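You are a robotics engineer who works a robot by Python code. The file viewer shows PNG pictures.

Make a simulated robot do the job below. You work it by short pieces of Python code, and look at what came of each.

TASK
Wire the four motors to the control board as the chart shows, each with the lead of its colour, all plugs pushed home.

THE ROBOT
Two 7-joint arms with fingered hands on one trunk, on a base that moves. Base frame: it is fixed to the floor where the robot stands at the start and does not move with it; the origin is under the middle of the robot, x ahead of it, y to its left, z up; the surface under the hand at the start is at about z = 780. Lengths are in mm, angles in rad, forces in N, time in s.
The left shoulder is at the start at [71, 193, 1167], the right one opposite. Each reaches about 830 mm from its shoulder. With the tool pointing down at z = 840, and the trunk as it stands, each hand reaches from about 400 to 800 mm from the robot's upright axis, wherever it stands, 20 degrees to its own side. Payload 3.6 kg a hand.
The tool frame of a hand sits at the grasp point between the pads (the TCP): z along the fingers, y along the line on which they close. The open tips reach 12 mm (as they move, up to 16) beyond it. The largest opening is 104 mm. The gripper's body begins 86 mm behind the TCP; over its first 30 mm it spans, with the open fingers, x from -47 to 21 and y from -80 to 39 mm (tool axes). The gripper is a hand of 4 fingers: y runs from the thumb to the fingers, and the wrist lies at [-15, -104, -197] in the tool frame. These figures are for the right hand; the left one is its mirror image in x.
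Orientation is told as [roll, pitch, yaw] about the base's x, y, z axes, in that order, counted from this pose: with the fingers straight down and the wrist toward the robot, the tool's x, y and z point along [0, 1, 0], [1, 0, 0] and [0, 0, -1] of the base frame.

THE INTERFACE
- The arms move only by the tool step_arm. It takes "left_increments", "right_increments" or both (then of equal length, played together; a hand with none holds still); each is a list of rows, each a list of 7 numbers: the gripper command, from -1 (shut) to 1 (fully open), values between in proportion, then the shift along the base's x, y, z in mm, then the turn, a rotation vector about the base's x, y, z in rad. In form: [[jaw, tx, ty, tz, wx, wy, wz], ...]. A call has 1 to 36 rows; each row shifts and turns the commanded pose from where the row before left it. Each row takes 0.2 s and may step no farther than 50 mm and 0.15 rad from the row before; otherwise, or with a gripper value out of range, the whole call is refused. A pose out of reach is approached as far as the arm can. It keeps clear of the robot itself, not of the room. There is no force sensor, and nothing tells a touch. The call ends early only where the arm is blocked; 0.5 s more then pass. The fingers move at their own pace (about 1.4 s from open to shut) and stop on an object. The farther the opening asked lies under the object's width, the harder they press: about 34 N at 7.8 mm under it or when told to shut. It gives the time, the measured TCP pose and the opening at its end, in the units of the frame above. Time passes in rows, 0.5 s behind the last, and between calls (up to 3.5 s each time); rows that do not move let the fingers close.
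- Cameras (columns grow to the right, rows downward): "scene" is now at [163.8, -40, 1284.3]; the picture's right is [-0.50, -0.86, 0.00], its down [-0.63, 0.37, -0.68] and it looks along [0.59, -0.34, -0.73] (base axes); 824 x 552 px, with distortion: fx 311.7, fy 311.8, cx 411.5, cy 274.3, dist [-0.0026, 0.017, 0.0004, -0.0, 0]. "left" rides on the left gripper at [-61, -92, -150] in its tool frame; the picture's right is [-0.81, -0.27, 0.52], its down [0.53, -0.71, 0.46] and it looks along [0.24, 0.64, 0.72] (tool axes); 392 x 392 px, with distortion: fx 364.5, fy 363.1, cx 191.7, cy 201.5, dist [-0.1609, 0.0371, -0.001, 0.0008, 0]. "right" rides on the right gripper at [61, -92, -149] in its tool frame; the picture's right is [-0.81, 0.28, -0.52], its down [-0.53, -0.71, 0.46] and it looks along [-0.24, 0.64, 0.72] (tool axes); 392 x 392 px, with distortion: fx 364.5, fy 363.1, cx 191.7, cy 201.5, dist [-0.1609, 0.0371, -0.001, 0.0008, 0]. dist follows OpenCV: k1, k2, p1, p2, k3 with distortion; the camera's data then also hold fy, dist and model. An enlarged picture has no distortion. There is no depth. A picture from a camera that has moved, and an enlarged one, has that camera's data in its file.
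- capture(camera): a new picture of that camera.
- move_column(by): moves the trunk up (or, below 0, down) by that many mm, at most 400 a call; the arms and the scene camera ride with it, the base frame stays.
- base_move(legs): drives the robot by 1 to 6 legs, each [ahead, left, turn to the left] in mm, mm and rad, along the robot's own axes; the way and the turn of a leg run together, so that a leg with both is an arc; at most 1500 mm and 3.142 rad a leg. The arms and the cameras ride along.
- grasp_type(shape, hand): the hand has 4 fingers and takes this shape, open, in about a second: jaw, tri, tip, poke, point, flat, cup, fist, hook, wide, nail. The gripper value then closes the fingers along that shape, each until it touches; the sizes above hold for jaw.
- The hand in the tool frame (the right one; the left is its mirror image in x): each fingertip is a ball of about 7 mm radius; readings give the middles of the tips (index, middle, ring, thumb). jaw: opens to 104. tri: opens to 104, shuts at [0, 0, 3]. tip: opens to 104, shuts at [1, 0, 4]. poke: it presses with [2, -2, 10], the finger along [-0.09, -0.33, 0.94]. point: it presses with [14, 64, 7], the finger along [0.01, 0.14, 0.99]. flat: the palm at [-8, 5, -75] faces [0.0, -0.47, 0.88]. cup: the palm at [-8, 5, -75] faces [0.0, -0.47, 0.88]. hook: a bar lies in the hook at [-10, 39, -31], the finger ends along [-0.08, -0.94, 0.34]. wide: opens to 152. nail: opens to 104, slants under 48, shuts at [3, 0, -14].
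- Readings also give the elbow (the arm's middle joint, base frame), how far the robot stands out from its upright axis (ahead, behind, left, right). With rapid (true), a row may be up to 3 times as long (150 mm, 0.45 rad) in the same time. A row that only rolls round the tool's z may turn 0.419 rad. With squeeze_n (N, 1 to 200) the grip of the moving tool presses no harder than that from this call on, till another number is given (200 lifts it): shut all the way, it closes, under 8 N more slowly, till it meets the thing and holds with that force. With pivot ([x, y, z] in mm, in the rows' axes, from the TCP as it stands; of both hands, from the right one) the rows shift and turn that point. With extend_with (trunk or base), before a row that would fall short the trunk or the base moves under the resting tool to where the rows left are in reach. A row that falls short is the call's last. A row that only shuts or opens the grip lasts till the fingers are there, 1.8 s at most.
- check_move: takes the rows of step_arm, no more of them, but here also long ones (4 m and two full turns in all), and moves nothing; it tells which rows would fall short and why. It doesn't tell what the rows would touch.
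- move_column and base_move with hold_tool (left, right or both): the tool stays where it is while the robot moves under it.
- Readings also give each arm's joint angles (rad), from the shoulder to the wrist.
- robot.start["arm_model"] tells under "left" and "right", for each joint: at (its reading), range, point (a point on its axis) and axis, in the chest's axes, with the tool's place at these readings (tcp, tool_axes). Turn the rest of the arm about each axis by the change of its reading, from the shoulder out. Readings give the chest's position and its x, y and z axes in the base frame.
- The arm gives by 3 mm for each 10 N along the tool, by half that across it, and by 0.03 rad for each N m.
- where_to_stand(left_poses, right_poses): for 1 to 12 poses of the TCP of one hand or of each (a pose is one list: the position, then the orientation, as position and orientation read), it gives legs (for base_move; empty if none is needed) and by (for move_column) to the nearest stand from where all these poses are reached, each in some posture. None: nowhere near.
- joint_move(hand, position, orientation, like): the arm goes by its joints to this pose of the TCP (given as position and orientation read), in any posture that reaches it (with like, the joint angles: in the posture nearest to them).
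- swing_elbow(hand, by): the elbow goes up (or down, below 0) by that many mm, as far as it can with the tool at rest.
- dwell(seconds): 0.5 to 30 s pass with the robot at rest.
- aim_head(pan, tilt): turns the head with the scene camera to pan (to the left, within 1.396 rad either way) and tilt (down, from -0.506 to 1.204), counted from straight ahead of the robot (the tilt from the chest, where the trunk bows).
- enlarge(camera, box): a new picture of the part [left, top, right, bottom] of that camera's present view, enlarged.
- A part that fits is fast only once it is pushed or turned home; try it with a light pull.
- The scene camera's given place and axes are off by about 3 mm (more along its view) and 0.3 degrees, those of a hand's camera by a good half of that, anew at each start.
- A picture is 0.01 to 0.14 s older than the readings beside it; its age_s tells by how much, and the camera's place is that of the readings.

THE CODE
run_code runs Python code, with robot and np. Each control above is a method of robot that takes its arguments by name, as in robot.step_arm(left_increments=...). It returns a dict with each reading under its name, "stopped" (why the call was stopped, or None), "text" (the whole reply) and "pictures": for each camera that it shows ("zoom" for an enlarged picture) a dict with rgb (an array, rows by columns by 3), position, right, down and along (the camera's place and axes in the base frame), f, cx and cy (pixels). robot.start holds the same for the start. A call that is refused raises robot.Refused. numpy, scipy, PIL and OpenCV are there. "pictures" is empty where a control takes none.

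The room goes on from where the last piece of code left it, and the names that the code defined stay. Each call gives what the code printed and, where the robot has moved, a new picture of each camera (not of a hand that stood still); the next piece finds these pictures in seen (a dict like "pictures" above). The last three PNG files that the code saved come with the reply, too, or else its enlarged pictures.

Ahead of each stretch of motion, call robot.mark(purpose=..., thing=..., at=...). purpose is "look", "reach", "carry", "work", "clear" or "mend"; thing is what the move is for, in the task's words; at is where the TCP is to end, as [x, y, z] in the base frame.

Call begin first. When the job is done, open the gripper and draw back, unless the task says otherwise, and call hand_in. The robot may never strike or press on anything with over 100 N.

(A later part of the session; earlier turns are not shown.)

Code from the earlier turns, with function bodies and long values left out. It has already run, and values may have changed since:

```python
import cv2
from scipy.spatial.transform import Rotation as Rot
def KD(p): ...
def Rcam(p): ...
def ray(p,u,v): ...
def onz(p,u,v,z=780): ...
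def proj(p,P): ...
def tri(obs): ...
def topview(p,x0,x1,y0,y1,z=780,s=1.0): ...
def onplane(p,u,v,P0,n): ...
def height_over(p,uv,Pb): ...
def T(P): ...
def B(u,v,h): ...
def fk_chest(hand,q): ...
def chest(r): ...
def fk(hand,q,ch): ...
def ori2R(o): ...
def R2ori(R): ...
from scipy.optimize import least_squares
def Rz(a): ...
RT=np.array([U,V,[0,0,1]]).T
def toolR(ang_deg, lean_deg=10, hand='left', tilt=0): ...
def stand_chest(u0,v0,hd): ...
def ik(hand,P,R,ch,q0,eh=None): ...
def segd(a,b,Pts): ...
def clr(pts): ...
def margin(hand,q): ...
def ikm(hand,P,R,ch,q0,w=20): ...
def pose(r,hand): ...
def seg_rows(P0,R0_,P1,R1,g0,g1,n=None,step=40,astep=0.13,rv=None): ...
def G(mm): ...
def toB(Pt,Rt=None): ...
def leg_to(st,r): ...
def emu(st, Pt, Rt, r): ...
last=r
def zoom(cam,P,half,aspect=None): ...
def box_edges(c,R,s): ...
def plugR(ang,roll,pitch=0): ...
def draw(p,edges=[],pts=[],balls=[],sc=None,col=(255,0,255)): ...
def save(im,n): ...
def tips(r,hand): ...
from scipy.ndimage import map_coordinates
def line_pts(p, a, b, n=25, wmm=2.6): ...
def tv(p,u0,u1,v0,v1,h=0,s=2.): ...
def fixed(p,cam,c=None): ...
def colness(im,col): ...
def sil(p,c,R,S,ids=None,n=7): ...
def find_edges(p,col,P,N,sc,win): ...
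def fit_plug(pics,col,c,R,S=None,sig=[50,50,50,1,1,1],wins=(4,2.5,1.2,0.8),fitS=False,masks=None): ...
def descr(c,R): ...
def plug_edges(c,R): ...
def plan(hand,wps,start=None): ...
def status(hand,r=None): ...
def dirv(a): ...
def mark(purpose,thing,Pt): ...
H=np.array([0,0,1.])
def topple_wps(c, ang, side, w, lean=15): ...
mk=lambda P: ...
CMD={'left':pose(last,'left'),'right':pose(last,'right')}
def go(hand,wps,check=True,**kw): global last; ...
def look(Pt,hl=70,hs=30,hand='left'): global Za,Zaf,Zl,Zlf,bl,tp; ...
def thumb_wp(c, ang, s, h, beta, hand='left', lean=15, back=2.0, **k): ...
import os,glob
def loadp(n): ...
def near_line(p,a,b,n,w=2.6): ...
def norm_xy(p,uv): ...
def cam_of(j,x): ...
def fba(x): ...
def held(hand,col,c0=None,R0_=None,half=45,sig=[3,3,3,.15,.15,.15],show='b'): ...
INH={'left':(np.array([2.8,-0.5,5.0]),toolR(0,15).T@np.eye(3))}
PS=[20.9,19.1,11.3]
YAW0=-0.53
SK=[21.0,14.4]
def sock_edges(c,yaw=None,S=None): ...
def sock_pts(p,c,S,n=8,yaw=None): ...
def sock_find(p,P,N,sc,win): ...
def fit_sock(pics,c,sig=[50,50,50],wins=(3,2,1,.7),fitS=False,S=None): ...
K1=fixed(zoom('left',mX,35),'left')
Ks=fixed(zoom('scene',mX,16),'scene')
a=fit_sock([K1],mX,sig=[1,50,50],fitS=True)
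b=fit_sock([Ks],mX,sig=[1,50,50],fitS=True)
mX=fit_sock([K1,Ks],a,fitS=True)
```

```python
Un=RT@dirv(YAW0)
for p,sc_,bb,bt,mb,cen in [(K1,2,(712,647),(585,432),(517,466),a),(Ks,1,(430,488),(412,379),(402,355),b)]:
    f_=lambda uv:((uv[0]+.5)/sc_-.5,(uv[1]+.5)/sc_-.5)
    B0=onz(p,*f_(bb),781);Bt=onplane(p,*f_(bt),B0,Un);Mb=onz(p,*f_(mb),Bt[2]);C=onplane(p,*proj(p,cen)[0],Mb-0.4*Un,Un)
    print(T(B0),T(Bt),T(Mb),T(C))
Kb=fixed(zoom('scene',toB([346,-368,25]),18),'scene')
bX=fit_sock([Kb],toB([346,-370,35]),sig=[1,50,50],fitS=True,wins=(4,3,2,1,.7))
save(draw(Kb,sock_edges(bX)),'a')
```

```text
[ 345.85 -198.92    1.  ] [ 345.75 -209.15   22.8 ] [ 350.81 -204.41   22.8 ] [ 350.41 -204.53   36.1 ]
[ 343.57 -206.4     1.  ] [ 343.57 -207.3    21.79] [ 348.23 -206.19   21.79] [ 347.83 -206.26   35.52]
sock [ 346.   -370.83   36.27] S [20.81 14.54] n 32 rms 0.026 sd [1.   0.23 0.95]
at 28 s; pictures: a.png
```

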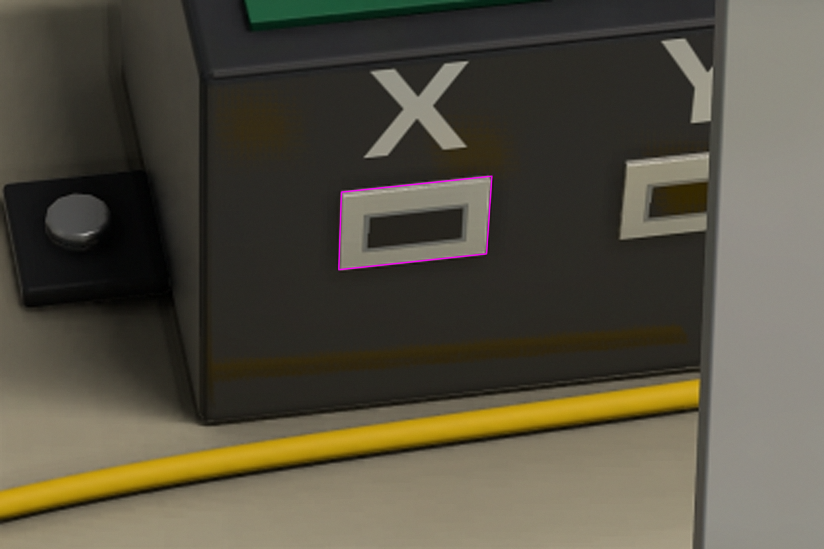

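```python
def plug_wp(hand,c,yaw=None,**k):
    ci,Ri=INH[hand];Rp=plugR(YAW0 if yaw is None else yaw,0);R=Rp@Ri.T
    return dict(p=np.array(c,float)-R@ci,R=R,**k)
INH['left']=(np.array([1.4,-0.6,6.3]),INH['left'][1])
CMD['left']=(CMD['left'][0]+1.5*H,CMD['left'][1])
sk=np.array([349.7,-204.6,35.7]);A0=dirv(YAW0)
go('left',[plug_wp('left',sk-A0*42+H*12,8,n=8),plug_wp('left',sk-A0*27,n=2)])
ci,Ri=held('left','green')
Ks=fixed(zoom('scene',toB(sk-A0*14),18),'scene')
P,R=pose(last,'left')
save(draw(Ks,plug_edges(P+R@ci,R@Ri)+sock_edges(toB(sk))),'a')
```

```text
t=31.4 left TCP [320.73, -203.74, 42.8] ang -4.2 lean 15.1 tilt 0.5 w 13.1 el [ 90.09  81.68 344.7 ] q [1.923, 0.74, -1.847, 1.332, 2.108, -0.625, -1.276] stop None
   meas-cmd [1.08, 0.93, 1.39] [-0.01, 0.33, 0.12]
held T=[ 321.73 -204.14   34.95] yaw 3.7 pitch 1.9 roll -1.3 in tool [-1.04  0.26  7.85] n 20 rms 0.099 sd [0.64 1.01 1.23] [1.69 1.19 0.92]
at 31 s; pictures: scene, left, b.png, a.png
```

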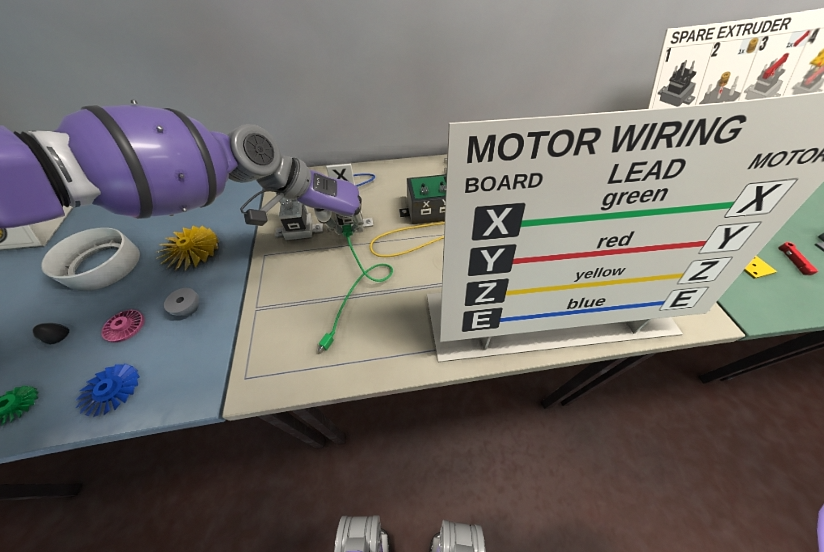

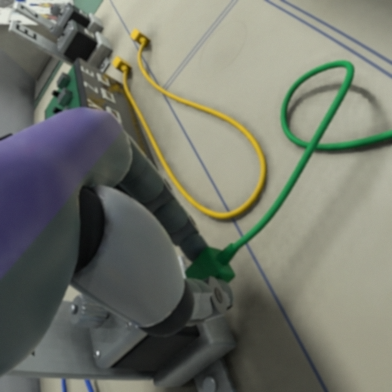

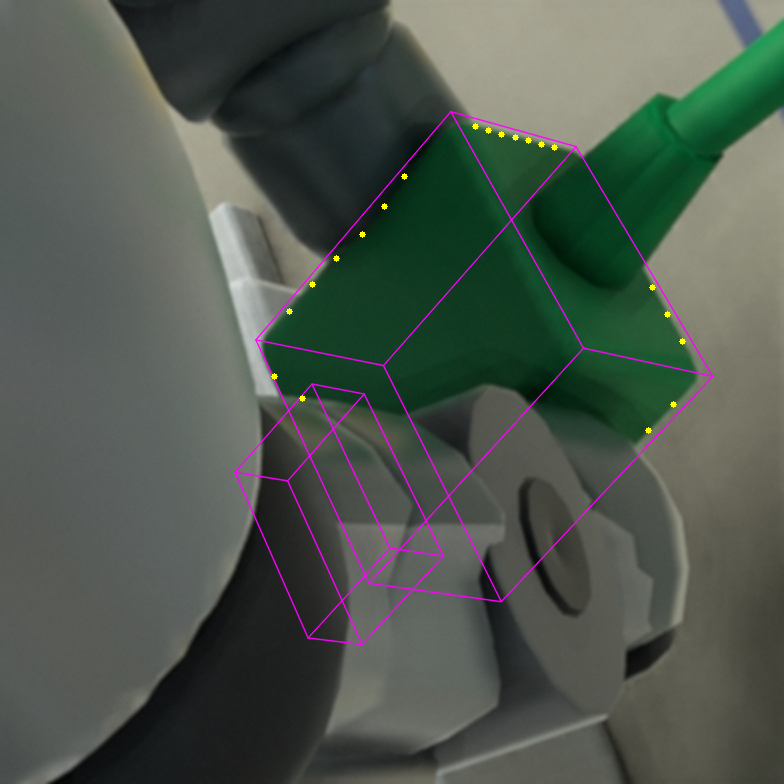

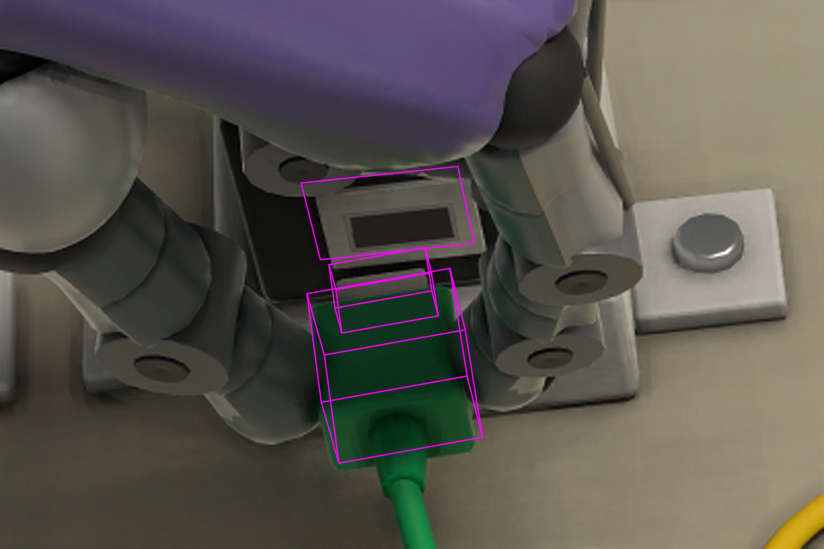

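```python
def scene_on_sock(Ks,sk):
    # shift the scene camera so that the socket it sees lands on sk
    s_=fit_sock([Ks],toB(sk),sig=[0.001,50,50],wins=(4,3,2,1,.7))
    q=dict(Ks);q['position']=Ks['position']+(toB(sk)-s_);return q
def rel(hand,col,sk,hs=18,show=True,sig=[3,3,3,.15,.15,.15]):
    global Kq,Kh
    P,R=pose(last,hand);ci,Ri=INH[hand];c0=P+R@ci
    Kq=scene_on_sock(fixed(zoom('scene',(toB(sk)+c0)/2,hs),'scene'),sk)
    Kh=fixed(zoom(hand,c0,45),hand)
    c1_,R1_,S,i1=fit_plug([Kh],col,c0,R@Ri,sig=sig,wins=(2.5,1.5,1.,.7))
    c2_,R2_,S,i2=fit_plug([Kq],col,c0,R1_,sig=[5,5,.01,.1,.03,.03],wins=(2.5,1.5,1.,.7))
    c,Rp,S,inf=fit_plug([Kh,Kq],col,(c1_+c2_)/2,R1_,sig=sig,wins=(2,1.5,1.,.7))
    for n,(a,b,i) in dict(hand=(c1_,R1_,i1),scene=(c2_,R2_,i2),both=(c,Rp,inf)).items():
        print(n,descr(a,b),'tip-sock',np.round(T(a+b[:,0]*19.05)-sk,2),'n',i['n'],'rms %.3f'%i['rms'])
    print('in tool',R.T@(c-P))
    if show:
        for nm,p,ed in(('a',Kq,inf['edges'][1]),('b',Kh,inf['edges'][0])):
            im=draw(p,plug_edges(c,Rp)+sock_edges(toB(sk)));k=im.shape[1]//p['rgb'].shape[1]
            for e in ed[~np.isnan(ed[:,0])]: cv2.circle(im,(int(k*(e[0]+.5)),int(k*(e[1]+.5))),2,(255,255,0),-1)
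            save(im,nm)
    return c,Rp
c,Rp=rel('left','green',sk)
```

```text
sock [ 349.7  -206.02   33.71] S [21.  14.4] n 28 rms 0.078 sd [0.   0.03 0.04]
hand T=[ 321.34 -203.6    35.66] yaw 4.2 pitch 1.9 roll -1.0 tip-sock [-9.37  2.4  -0.66] n 19 rms 0.081
scene T=[ 327.91 -201.99   37.08] yaw 4.1 pitch 1.7 roll -2.6 tip-sock [-2.8   3.96  0.83] n 10 rms 0.163
both T=[ 320.15 -201.97   37.63] yaw 2.6 pitch 3.2 roll 1.3 tip-sock [-10.55   3.49   0.87] n 40 rms 0.124
in tool [-2.02 -1.76  4.79]
at 31 s; pictures: a.png, b.png
```

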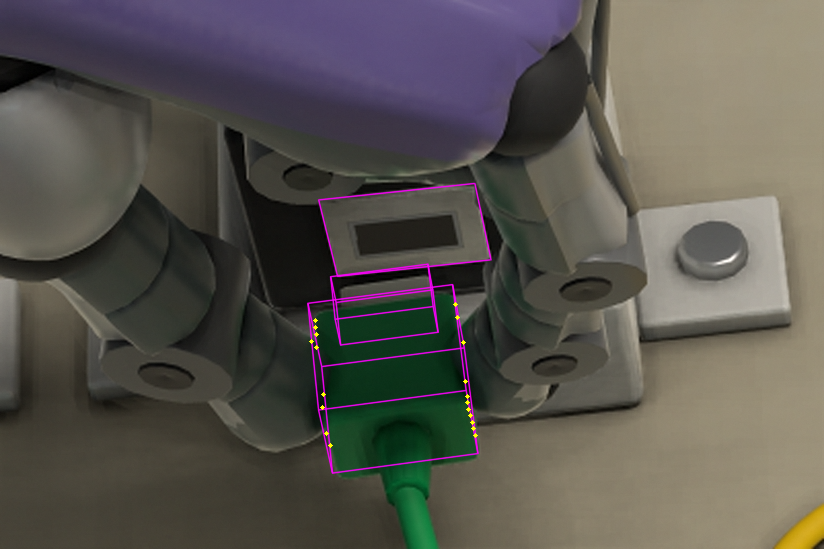

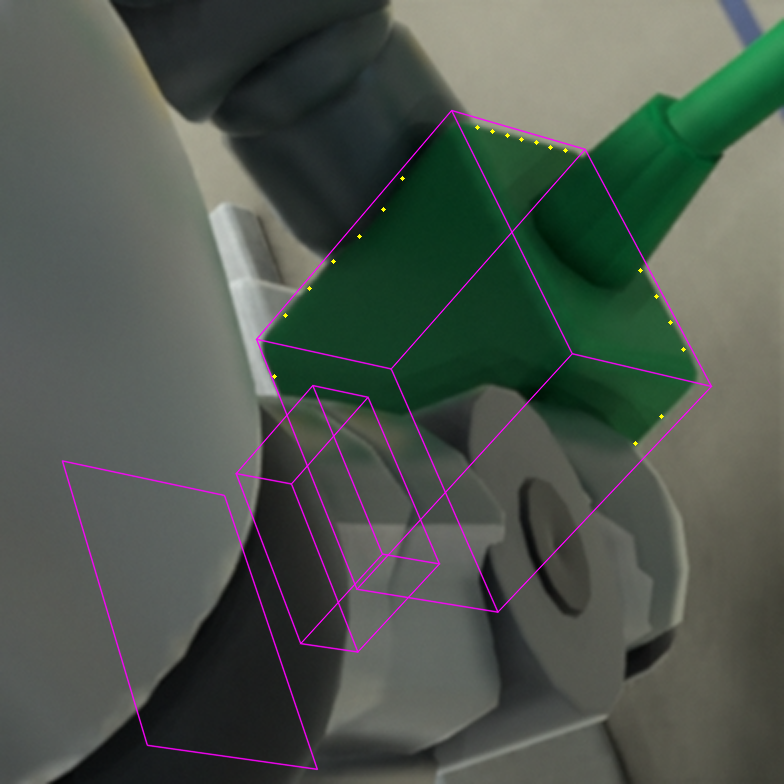

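```python
from scipy.ndimage import gaussian_filter
def find_edges(p,col,P,N,sc,win):
    key='_cm'+col
    if key not in p: p[key]=gaussian_filter(colness(p['rgb'],col),0.8)
    cm=p[key];Hh,W=cm.shape;ss=np.arange(-(win+.6)*sc-2,(win+.6)*sc+2,0.5);out=[]
    for x,nn in zip(P,N):
        uv=x+ss[:,None]*nn
        if uv.min()<0 or uv[:,0].max()>W-1 or uv[:,1].max()>Hh-1: out.append([np.nan]*2);continue
        v=map_coordinates(cm,[uv[:,1],uv[:,0]],order=1);k=max(2,int(0.5*sc*2))
        dv=v[:-2*k]-v[2*k:] if len(v)>2*k+1 else np.array([0.]);i=dv.argmax();hi=v[i];lo=v[min(i+2*k,len(v)-1)]
        if hi<0.15 or lo>0.2 or hi-lo<0.12: out.append([np.nan]*2);continue
        m=(hi+lo)/2;w=v[i:i+2*k+1];ii=np.where((w[:-1]>=m)&(w[1:]<m))[0]
        if len(ii)==0: out.append([np.nan]*2);continue
        j=i+ii[0];out.append(x+nn*(ss[j]+0.5*(v[j]-m)/(v[j]-v[j+1])))
    return np.array(out)
def rel(hand,col,sk,hs=18,show=True,sig=[3,3,3,.15,.15,.15]):
    global Kq,Kh
    P,R=pose(last,hand);ci,Ri=INH[hand];c0=P+R@ci
    Kq=scene_on_sock(fixed(zoom('scene',(toB(sk)+c0)/2,hs),'scene'),sk)
    Kh=fixed(zoom(hand,c0,45),hand);ws=(3,2.5,1.5,1.,.7)
    c1_,R1_,S,i1=fit_plug([Kh],col,c0,R@Ri,sig=sig,wins=ws)
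    c2_,R2_,S,i2=fit_plug([Kq],col,np.r_[c1_[:2],c0[2]],R1_,sig=[5,5,.01,.01,.01,.1],wins=ws)
    c,Rp,S,inf=fit_plug([Kh,Kq],col,c1_,R1_,sig=sig,wins=ws)
    for n,(a,b,i) in dict(hand=(c1_,R1_,i1),scene=(c2_,R2_,i2),both=(c,Rp,inf)).items():
        print(n,descr(a,b),'tip-sock',np.round(T(a+b[:,0]*19.05)-sk,2),'n',i['n'],'rms %.3f'%i['rms'])
    print('in tool',R.T@(c-P))
    if show:
        for nm,p,ed in(('a',Kq,inf['edges'][1]),('b',Kh,inf['edges'][0])):
            q=dict(p);q['rgb']=(255*(p['rgb']/255.)**0.65).astype(np.uint8)
            im=draw(q,plug_edges(c,Rp)+sock_edges(toB(sk)));k=im.shape[1]//p['rgb'].shape[1]
            for e in ed[~np.isnan(ed[:,0])]: cv2.circle(im,(int(k*(e[0]+.5)),int(k*(e[1]+.5))),2,(255,255,0),-1)
            save(im,nm)
    return c,Rp
c,Rp=rel('left','green',sk,hs=14)
```

```text
sock [ 349.7  -205.95   33.67] S [21.  14.4] n 28 rms 0.083 sd [0.   0.03 0.04]
hand T=[ 321.39 -203.69   35.54] yaw 4.0 pitch 2.0 roll -0.9 tip-sock [-9.32  2.25 -0.83] n 22 rms 0.121
scene T=[ 319.35 -202.24   37.08] yaw 3.9 pitch 1.5 roll -0.4 tip-sock [-11.35   3.67   0.87] n 33 rms 0.179
both T=[ 320.03 -201.98   37.21] yaw 4.5 pitch 7.0 roll 4.2 tip-sock [-10.82   4.12  -0.82] n 55 rms 0.180
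in tool [-2.24 -1.74  5.17]
at 31 s; pictures: a.png, b.png
```

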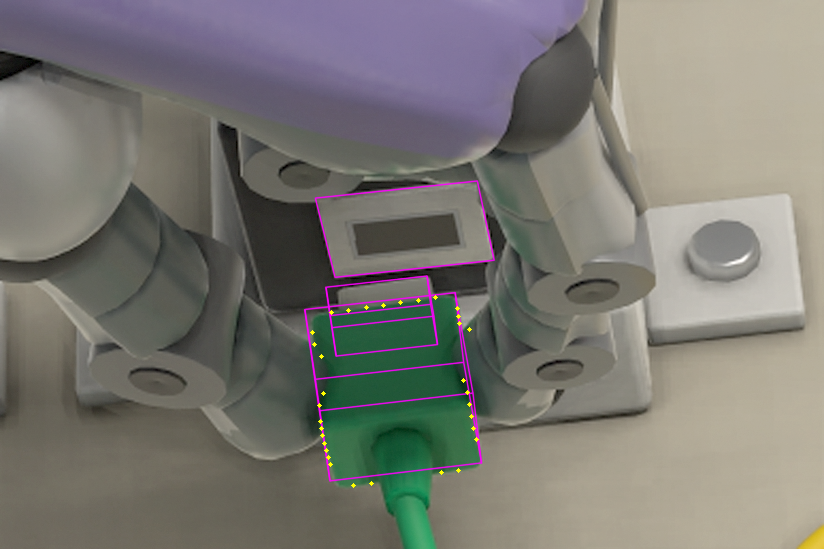

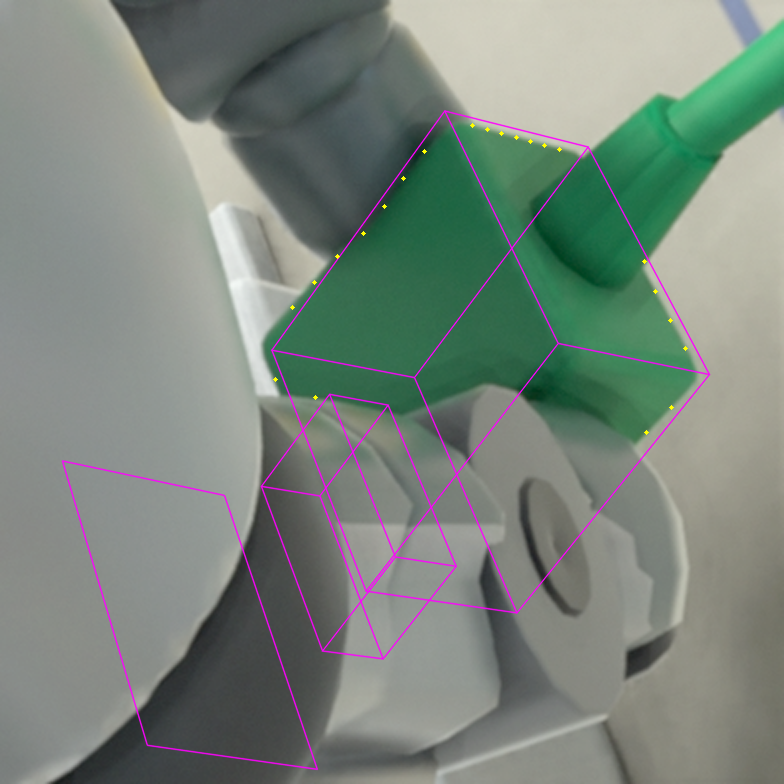

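```python
def fit_plug(pics,col,c,R,S=None,sig=[50,50,50,1,1,1],wins=(4,2.5,1.2,0.8),fitS=False,masks=None,camsig=0.7):
    S=np.array(PS if S is None else S,float);c0=np.array(c,float);R0_=R;ne=len(pics)-1
    x=np.zeros(9+3*ne);sg=np.array(list(sig)+[2 if fitS else 1e-4]*3+[camsig]*3*ne,float)
    def un(x,j=0): return (c0+x[:3]+(x[6+3*j:9+3*j] if j else 0),Rot.from_rotvec(x[3:6]).as_matrix()@R0_,S+x[6:9])
    for win in wins:
        D=[]
        for j,p in enumerate(pics):
            P,N,ids,sc=sil(p,*un(x,j));Ed=find_edges(p,col,P,N,sc,win)
            if masks is not None and masks[j] is not None: Ed[masks[j](P)]=np.nan
            D.append((p,ids,Ed,sc))
        def f(x):
            e=[]
            for j,(p,ids,Ed,sc) in enumerate(D):
                P,N,_,_=sil(p,*un(x,j),ids);ok=~np.isnan(Ed[:,0]);z=((P-Ed)*N).sum(1)[ok]/sc/0.2
                k=max(.8,win*1.2);e+=list(k*np.sign(z)*np.sqrt(np.log1p((z/k)**2)))
            return np.array(e+list(x/sg))
        s=least_squares(f,x,x_scale=[1,1,1,.05,.05,.05]+[1]*(len(x)-6));x=s.x
    e=f(x)[:-len(x)];cov=np.linalg.inv(s.jac.T@s.jac)
    return (*un(x),dict(n=len(e),rms=float(np.sqrt(np.mean(e**2))*0.2) if len(e) else 9.,sd=np.sqrt(np.diag(cov))[:6],edges=[d_[2] for d_ in D],off=x[9:].reshape(-1,3)))
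def corr_wp(hand,c_now,yaw_now,c_goal,dpitch=0,droll=0,yaw=None,**k):
    # rigid move of the commanded pose that takes the plug from where it is measured to the goal
    yaw=YAW0 if yaw is None else yaw
    P,R=CMD[hand];Pt=T(P);Rt=RT.T@R;dR=plugR(yaw,0)@plugR(yaw_now,droll,dpitch).T
    return dict(p=np.array(c_goal)+dR@(Pt-np.array(c_now)),R=dR@Rt,**k)
P,R=pose(last,'left');cn=np.array([319.7,-202.3,37.2])
INH['left']=(R.T@(toB(cn)-P),R.T@RT@plugR(4,-0.6,1.7))
mark('work','green lead plug into motor X',sk-A0*11+5*H)
go('left',[corr_wp('left',cn,4.0,sk-A0*21.5,dpitch=1.5,n=3)])
c,Rp=rel('left','green',sk,hs=14)
```

```text
t=32.4 left TCP [327.25, -205.0, 41.0] ang -8.8 lean 16.7 tilt 0.5 w 12.8 el [ 88.55  73.62 333.  ] q [1.881, 0.719, -1.782, 1.262, 2.145, -0.688, -1.419] stop None
   meas-cmd [-0.6, 1.75, 1.1] [-0.22, 0.25, 0.02]
sock [ 349.7  -205.95   33.97] S [21.  14.4] n 29 rms 0.162 sd [0.   0.03 0.06]
hand T=[ 328.24 -204.21   35.49] yaw -2.4 pitch -2.5 roll -0.4 tip-sock [-2.45 -0.41  0.63] n 22 rms 0.114
scene T=[ 327.31 -203.99   35.37] yaw -3.1 pitch -2.7 roll -0.1 tip-sock [-3.39 -0.44  0.58] n 34 rms 0.204
both T=[ 327.92 -203.87   35.99] yaw -1.2 pitch -5.1 roll 3.0 tip-sock [-2.81  0.33  1.99] n 56 rms 0.165
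in tool [-0.97 -1.27  4.93]
at 32 s; pictures: scene, left, a.png, b.png
```

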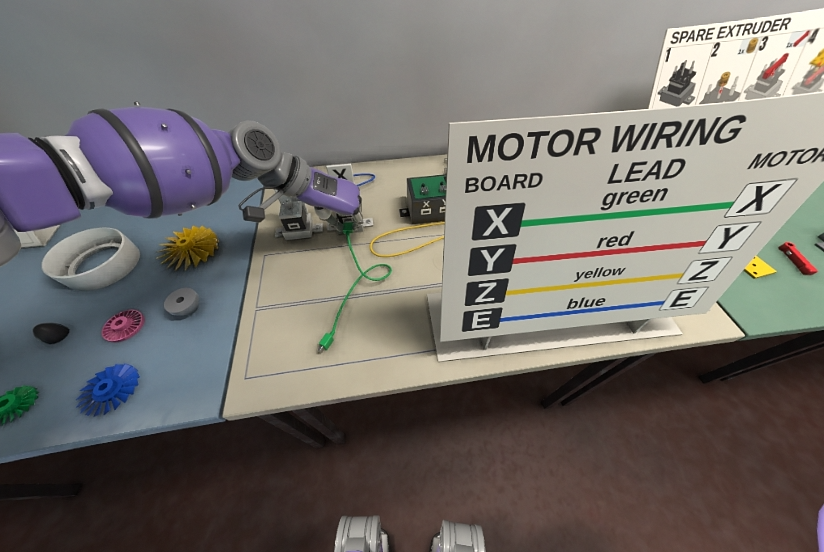

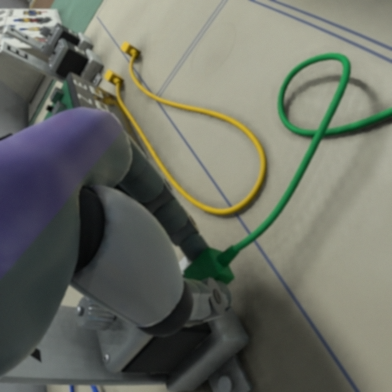

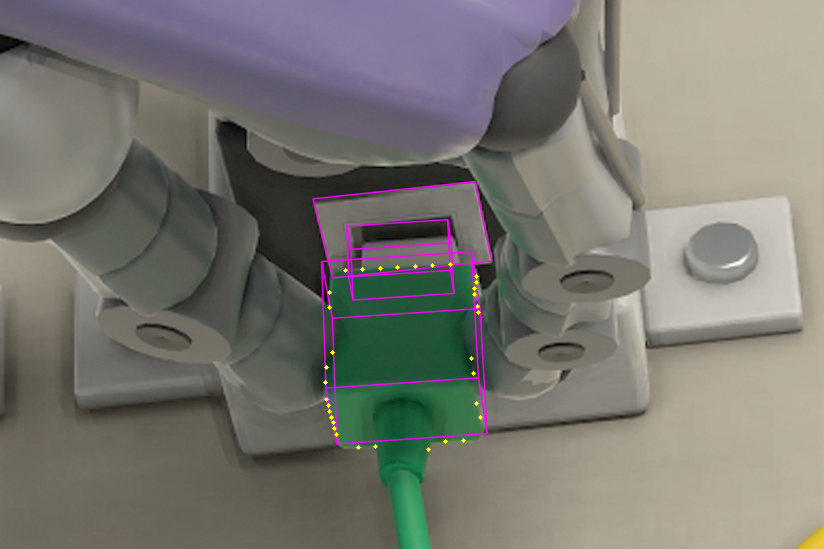

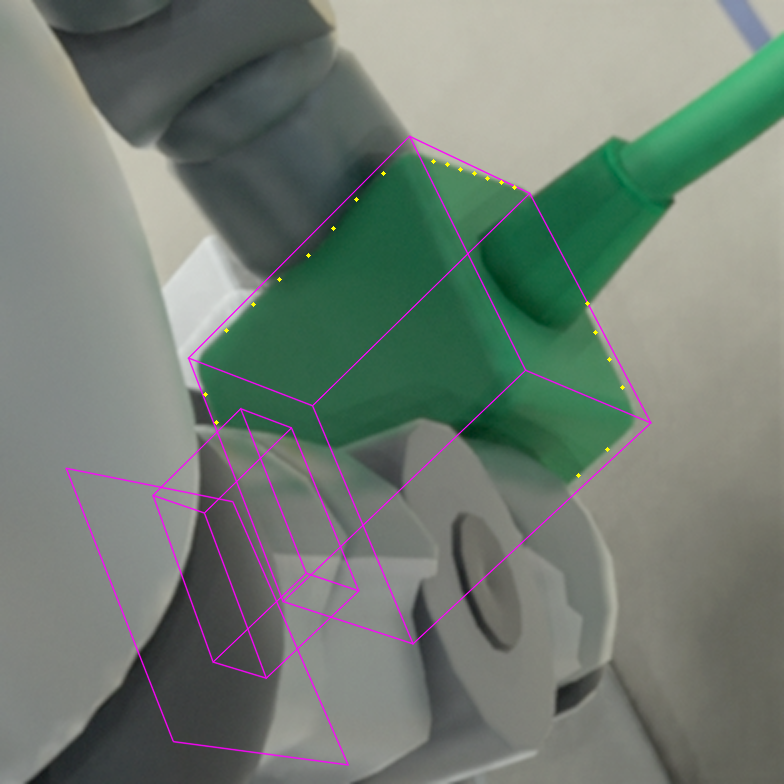

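```python
go('left',[dict(d=A0*8,n=3)])
print(last['left_fingertips'])
c,Rp=rel('left','green',sk,hs=14)
```

```text
t=33.5 left TCP [332.84, -204.64, 40.8] ang -8.6 lean 16.4 tilt 0.6 w 13.8 el [ 88.06  69.87 331.6 ] q [1.873, 0.702, -1.765, 1.216, 2.159, -0.716, -1.442] stop None
   meas-cmd [-3.01, 2.19, 0.9] [-0.29, 0.55, 0.13]
[[-3.3, 10.9, 3.3], [8.5, -2.0, -59.1], [25.9, -4.4, -66.0], [-3.2, -14.4, 2.0]]
sock [ 349.7  -205.98   33.89] S [21.  14.4] n 19 rms 0.127 sd [0.   0.04 0.05]
hand T=[ 330.74 -204.8    33.99] yaw -1.5 pitch 5.4 roll 15.3 tip-sock [-0.   -0.71 -3.5 ] n 21 rms 0.210
scene T=[ 331.56 -203.55   35.17] yaw -0.2 pitch 5.3 roll 15.2 tip-sock [ 0.83  0.99 -2.27] n 26 rms 0.236
both T=[ 330.24 -204.23   36.87] yaw -3.9 pitch -5.0 roll 0.2 tip-sock [-0.53 -0.9   2.82] n 50 rms 0.171
in tool [-3.64 -0.05  3.03]
at 34 s; pictures: scene, left, a.png, b.png
```

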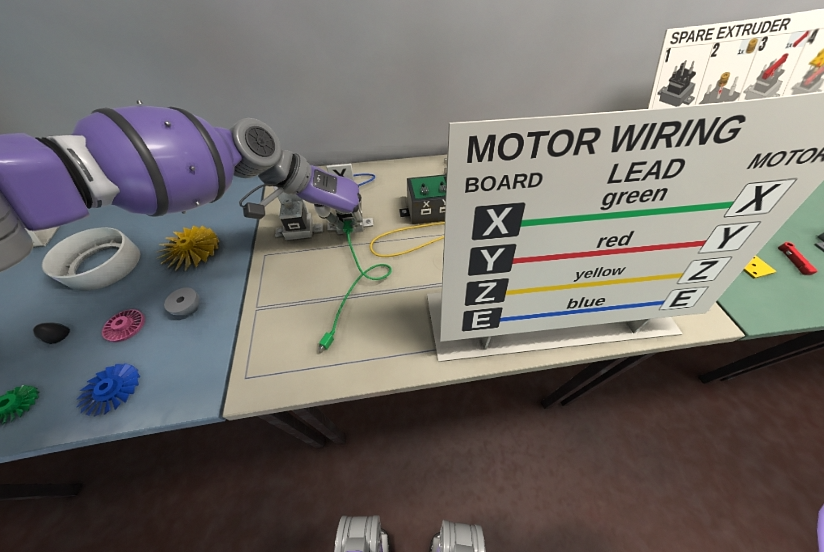

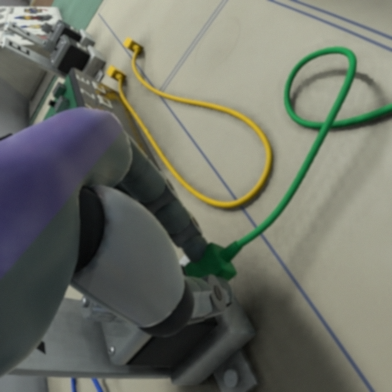

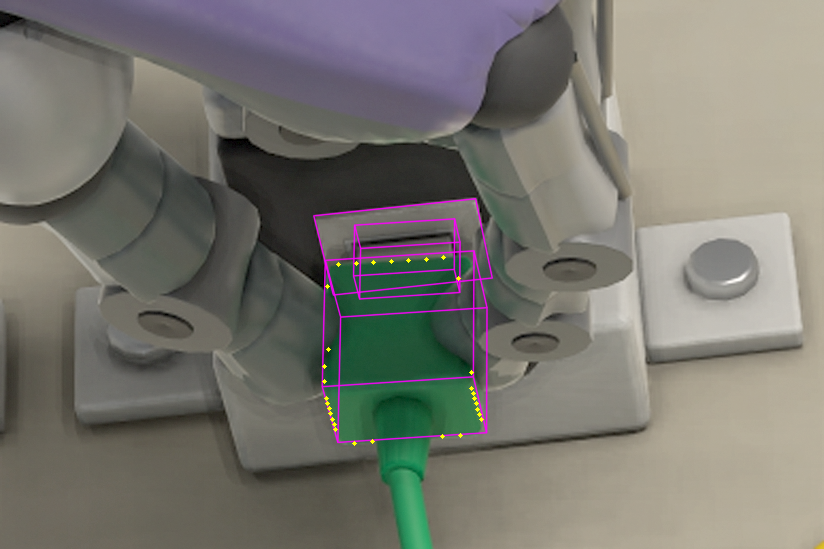

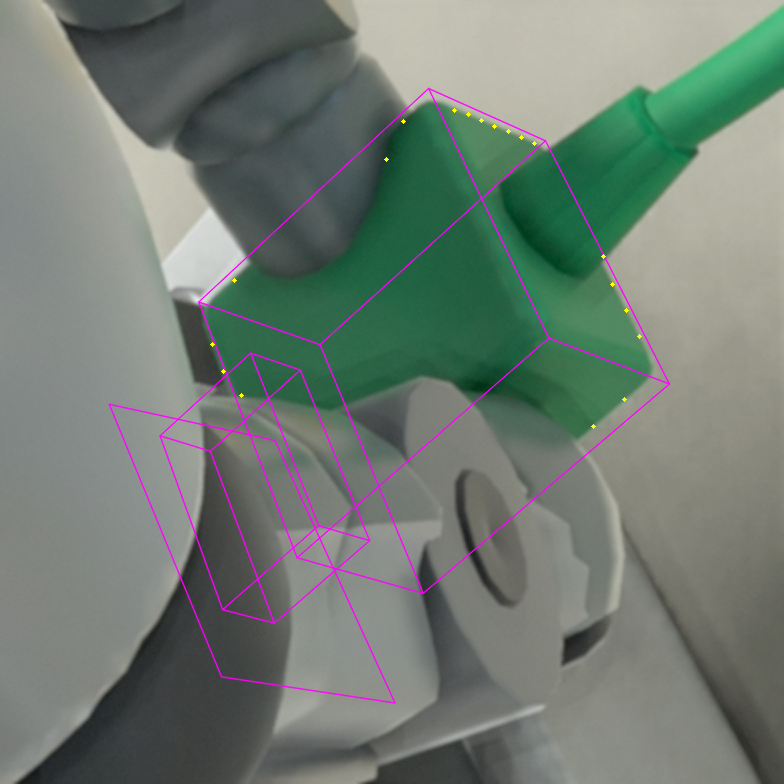

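```python
def bright(p,g=0.55): return (255*(p['rgb']/255.)**g).astype(np.uint8)
z=zoom('scene',toB(sk-A0*4),7);save(bright(z),'a')
fs=sorted(f for f in os.listdir('pics') if f.endswith('zoom.png'));print(fs[-8:])
prev=loadp(fs[-5][:-4]);print(prev['rgb'].shape)
save(cv2.resize(bright(prev)[150:330,280:550],None,fx=3,fy=3,interpolation=cv2.INTER_CUBIC),'b')
```

```text
['151_zoom.png', '153_zoom.png', '155_zoom.png', '159_zoom.png', '161_zoom.png', '166_zoom.png', '168_zoom.png', '171_zoom.png']
(549, 824, 3)
at 34 s; pictures: a.png, b.png
```

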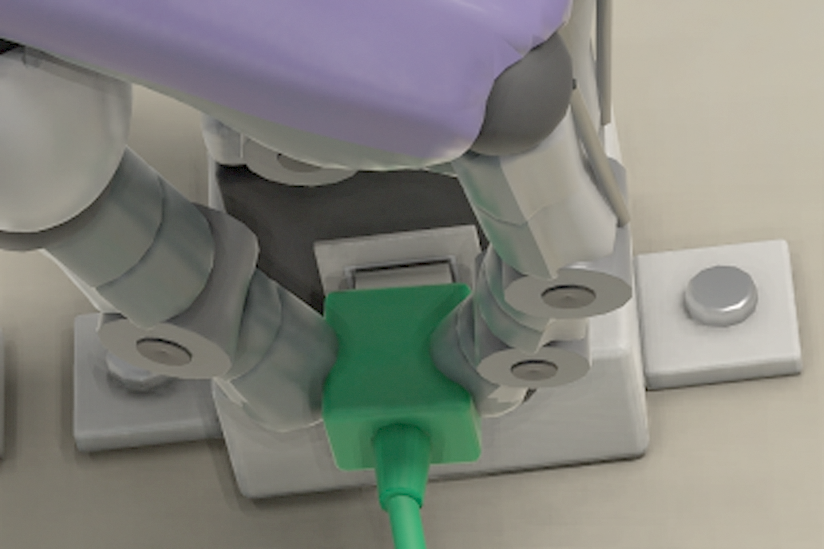

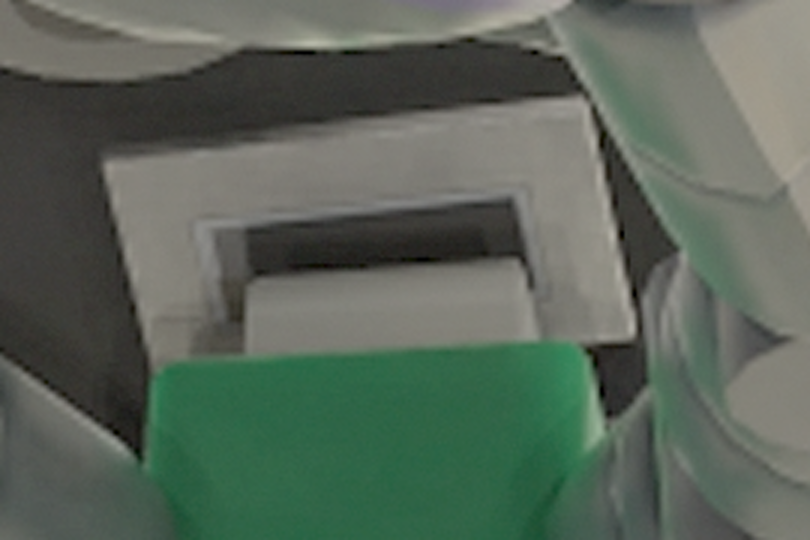

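```python
pairs=[('153_zoom','155_zoom'),('159_zoom','161_zoom'),('166_zoom','168_zoom')]
res=[]
for RR_ in (0.7,1.2):
  for (a_,b_),c0 in zip(pairs,([319.7,-202.3,37],[328,-204,36],[330.5,-204.3,36])):
    ps=scene_on_sock(fixed(loadp(a_),'scene'),sk);ph=fixed(loadp(b_),'left')
    c,Rp,S,inf=fit_plug([ph,ps],'green',toB(c0),RT@plugR(0,0),sig=[3,3,3,.15,.15,.15],fitS=True,wins=(2.5,1.5,1,.6))
    print(RR_,descr(c,Rp),S,inf['n'],'%.3f'%inf['rms'],np.degrees(inf['sd'][3:]),inf['off'])
  for n_,c0,rl in [('040_zoom',[107.5,-130.5,10.6],90),('048_zoom',[107.5,-130.5,10.6],90),('048_zoom',[129,-96,10.6],90)]:
    c,Rp,S,inf=fit_plug([fixed(loadp(n_),'left')],'green',toB(c0),RT@plugR(148,90),sig=[5,5,.01,.001,.001,.15],fitS=True,wins=(2.5,1.5,1,.6));print('   ',n_,S,inf['n'],'%.3f'%inf['rms'])
```

```text
sock [ 349.7  -205.95   33.67] S [21.  14.4] n 28 rms 0.083 sd [0.   0.03 0.04]
0.7 T=[ 320.44 -202.44   37.25] yaw 2.0 pitch 2.8 roll -0.1 [21.08 17.99 11.3 ] 59 0.136 [0.94 1.3  0.59] [[-0.73  0.46 -0.66]]
sock [ 349.7  -205.95   33.97] S [21.  14.4] n 29 rms 0.162 sd [0.   0.03 0.06]
0.7 T=[ 327.98 -203.81   36.12] yaw -4.1 pitch -1.5 roll 0.6 [21.09 18.03 11.43] 59 0.137 [0.94 1.09 0.62] [[-0.76  0.14 -0.85]]
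sock [ 349.7  -205.98   33.89] S [21.  14.4] n 19 rms 0.127 sd [0.   0.04 0.05]
0.7 T=[ 329.82 -203.79   37.77] yaw -3.8 pitch -4.9 roll -0.1 [20.99 17.71 11.38] 48 0.126 [1.03 1.2  0.71] [[-0.47  0.17 -0.56]]
    040_zoom [20.9  19.66 11.35] 36 0.087
    048_zoom [20.78 19.33 11.41] 37 0.069
    048_zoom [20.96 18.7  11.27] 37 0.073
sock [ 349.7  -205.95   33.67] S [21.  14.4] n 28 rms 0.083 sd [0.   0.03 0.04]
1.2 T=[ 320.49 -202.48   37.17] yaw 1.9 pitch 2.8 roll -0.0 [21.38 18.29 11.6 ] 57 0.134 [0.99 1.35 0.63] [[-0.71  0.43 -0.64]]
sock [ 349.7  -205.95   33.97] S [21.  14.4] n 29 rms 0.162 sd [0.   0.03 0.06]
1.2 T=[ 328.05 -203.9    36.  ] yaw -4.1 pitch -1.5 roll 0.5 [21.37 18.34 11.73] 58 0.139 [0.98 1.15 0.59] [[-0.75  0.15 -0.82]]
sock [ 349.7  -205.98   33.89] S [21.  14.4] n 19 rms 0.127 sd [0.   0.04 0.05]
1.2 T=[ 330.64 -203.74   36.57] yaw -3.4 pitch -8.1 roll 0.4 [22.95 17.65  9.04] 50 0.152 [1.4  2.05 0.81] [[-0.3   0.25 -0.28]]
    040_zoom [21.26 19.61 11.71] 36 0.086
    048_zoom [21.07 19.58 11.7 ] 37 0.067
    048_zoom [21.3  18.91 11.58] 37 0.071
at 34 s; pictures: none, as the robot has not moved
```

```python
RR_=0.7;PS=[21.05,18.0,11.35]
def plug_edges(c,R): return box_edges(c,R,PS)+box_edges(c+R[:,0]*(PS[0]/2+4.5),R,[9,12.4,4.6])
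go('left',[dict(d=np.array([0,-1.0,1.3]),n=1),dict(d=A0*2,n=2)])
print(last['left_fingertips'])
INH['left']=(np.array([-3.,-0.5,4.]),INH['left'][1])
c,Rp=rel('left','green',sk,hs=14)
```

```text
t=34.7 left TCP [333.46, -204.89, 41.8] ang -8.7 lean 16.3 tilt 0.6 w 12.5 el [ 91.59  69.66 332.8 ] q [1.871, 0.695, -1.761, 1.206, 2.159, -0.723, -1.445] stop None
   meas-cmd [-4.39, 2.96, 0.6] [-0.27, 0.66, 0.07]
[[-2.3, 11.6, 2.8], [8.5, -2.0, -59.1], [25.9, -4.4, -66.0], [-3.8, -14.2, 1.4]]
sock [ 349.7  -205.94   33.81] S [21.  14.4] n 16 rms 0.085 sd [0.   0.04 0.05]
hand T=[ 332.2  -203.37   37.75] yaw -2.0 pitch -2.7 roll -0.3 tip-sock [1.51 0.57 2.94] n 19 rms 0.120
scene T=[ 330.63 -204.19   37.11] yaw -1.7 pitch -2.8 roll -0.3 tip-sock [-0.05 -0.15  2.33] n 29 rms 0.142
both T=[ 332.6  -204.03   36.95] yaw -1.8 pitch -3.4 roll -0.4 tip-sock [ 1.91 -0.01  2.39] n 48 rms 0.135
in tool [-2.3  -0.77  4.37]
at 35 s; pictures: scene, a.png, b.png
```

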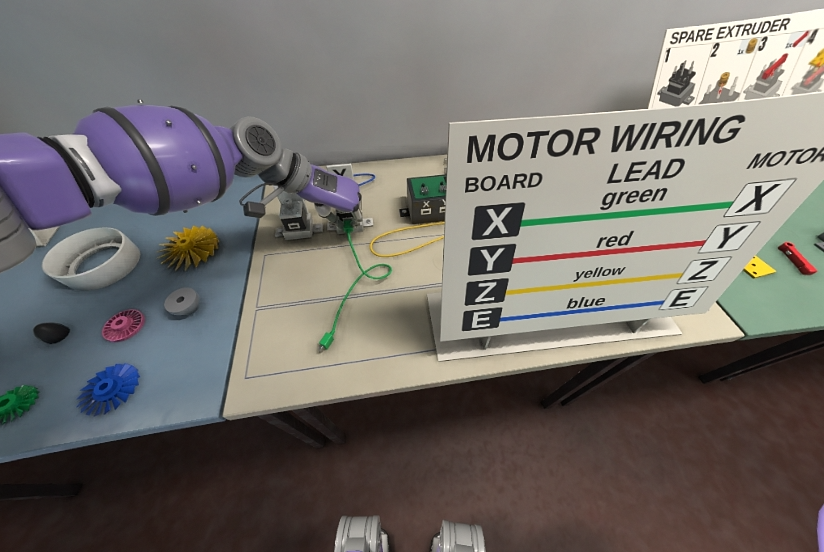

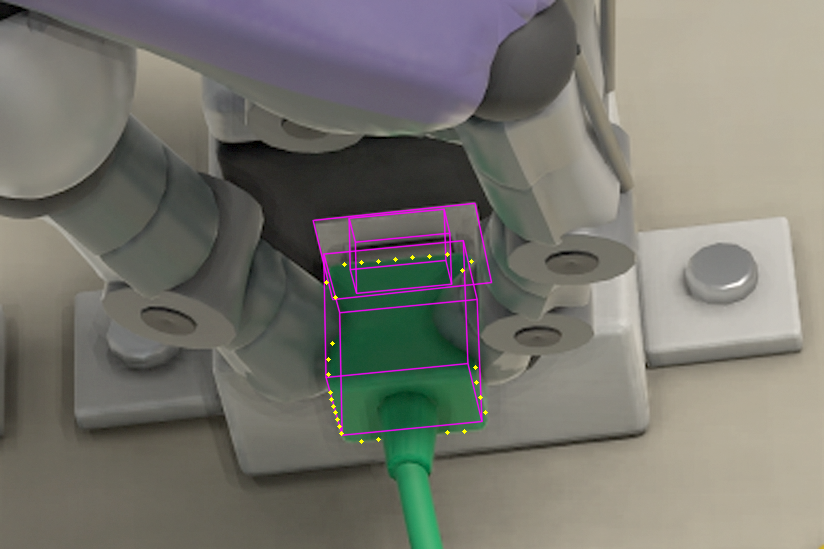

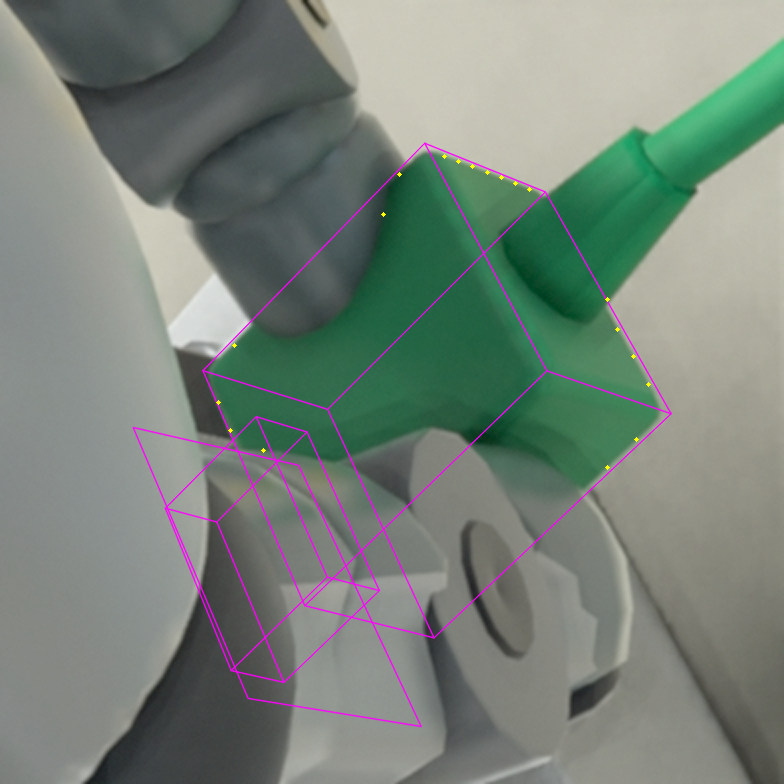

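```python
print(last['chest position'],last['robot x, y, heading'])
go('left',[dict(d=A0*3+np.array([0,-0.5,0.3]),n=3)],squeeze_n=24)
print(last['left_fingertips'],last['chest position'],last['robot x, y, heading'])
z=zoom('scene',toB(sk-A0*8),7);save(bright(z),'a')
z=zoom('left',toB(sk-A0*12),60);save(cv2.resize(bright(z),None,fx=2,fy=2,interpolation=cv2.INTER_CUBIC),'b')
```

```text
[110.9, -105.5, 1176.9] [62.2, -88.4, -0.291]
t=35.7 left TCP [335.72, -205.51, 42.1] ang -8.7 lean 16.1 tilt 0.6 w 12.1 el [ 92.69  64.74 330.6 ] q [1.869, 0.688, -1.756, 1.192, 2.162, -0.731, -1.449] stop None
   meas-cmd [-5.13, 2.87, 0.6] [-0.19, 0.82, 0.13]
[[-2.3, 11.6, 2.8], [8.5, -2.0, -59.1], [25.9, -4.4, -66.0], [-4.1, -13.5, 1.3]] [110.2, -105.6, 1175.8] [62.2, -88.4, -0.291]
at 36 s; pictures: scene, a.png, b.png
```

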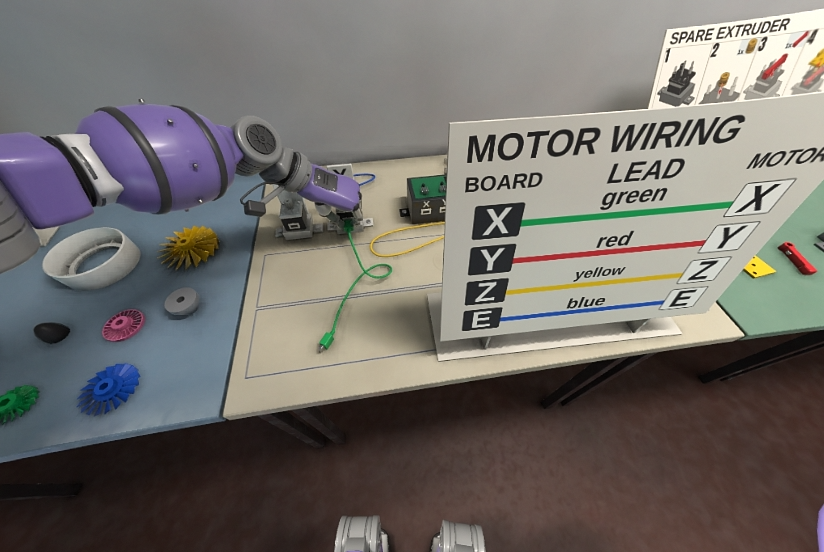

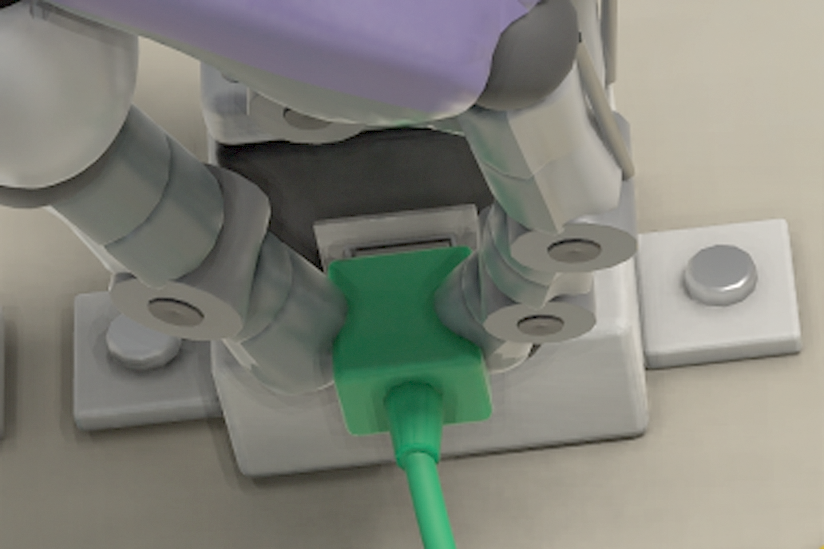

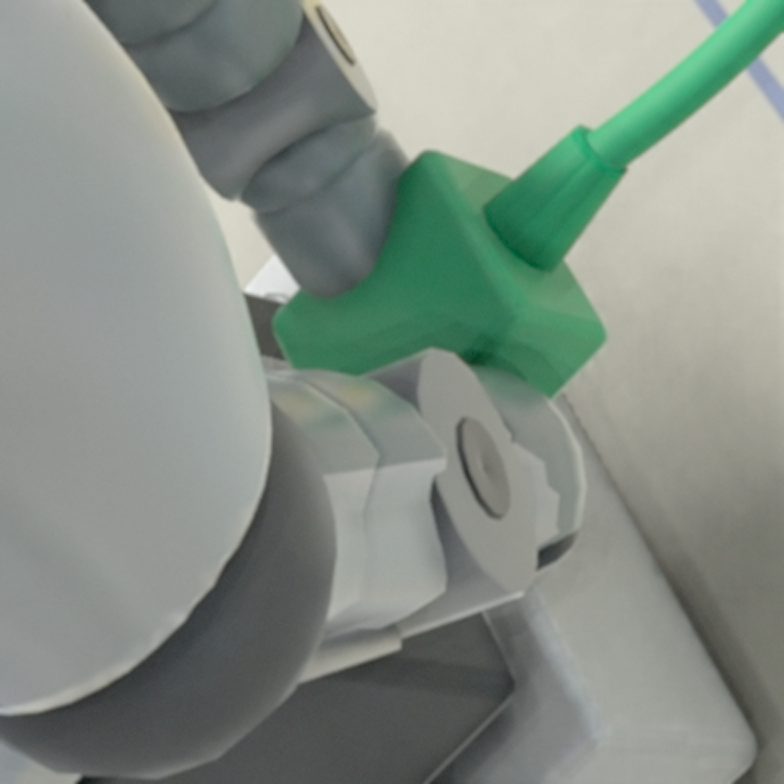

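```python
go('left',[dict(d=A0*4+np.array([0,0,-0.5]),n=4)])
print(last['left_fingertips'],last['chest position'],last['robot x, y, heading'])
z=zoom('scene',toB(sk-A0*8),7);save(bright(z),'a')
z=zoom('left',toB(sk-A0*12),60);save(cv2.resize(bright(z),None,fx=2,fy=2,interpolation=cv2.INTER_CUBIC),'b')
```

```text
t=36.7 left TCP [339.02, -206.54, 41.7] ang -8.9 lean 16.2 tilt 0.5 w 12.0 el [ 95.14  64.33 327.9 ] q [1.866, 0.677, -1.747, 1.168, 2.168, -0.744, -1.463] stop None
   meas-cmd [-5.83, 1.87, 0.7] [-0.14, 0.76, -0.1]
[[-2.3, 11.6, 2.8], [8.5, -2.0, -59.1], [25.9, -4.4, -66.0], [-4.1, -13.5, 1.3]] [110.2, -105.6, 1175.8] [62.2, -88.4, -0.291]
at 37 s; pictures: scene, left, a.png, b.png
```

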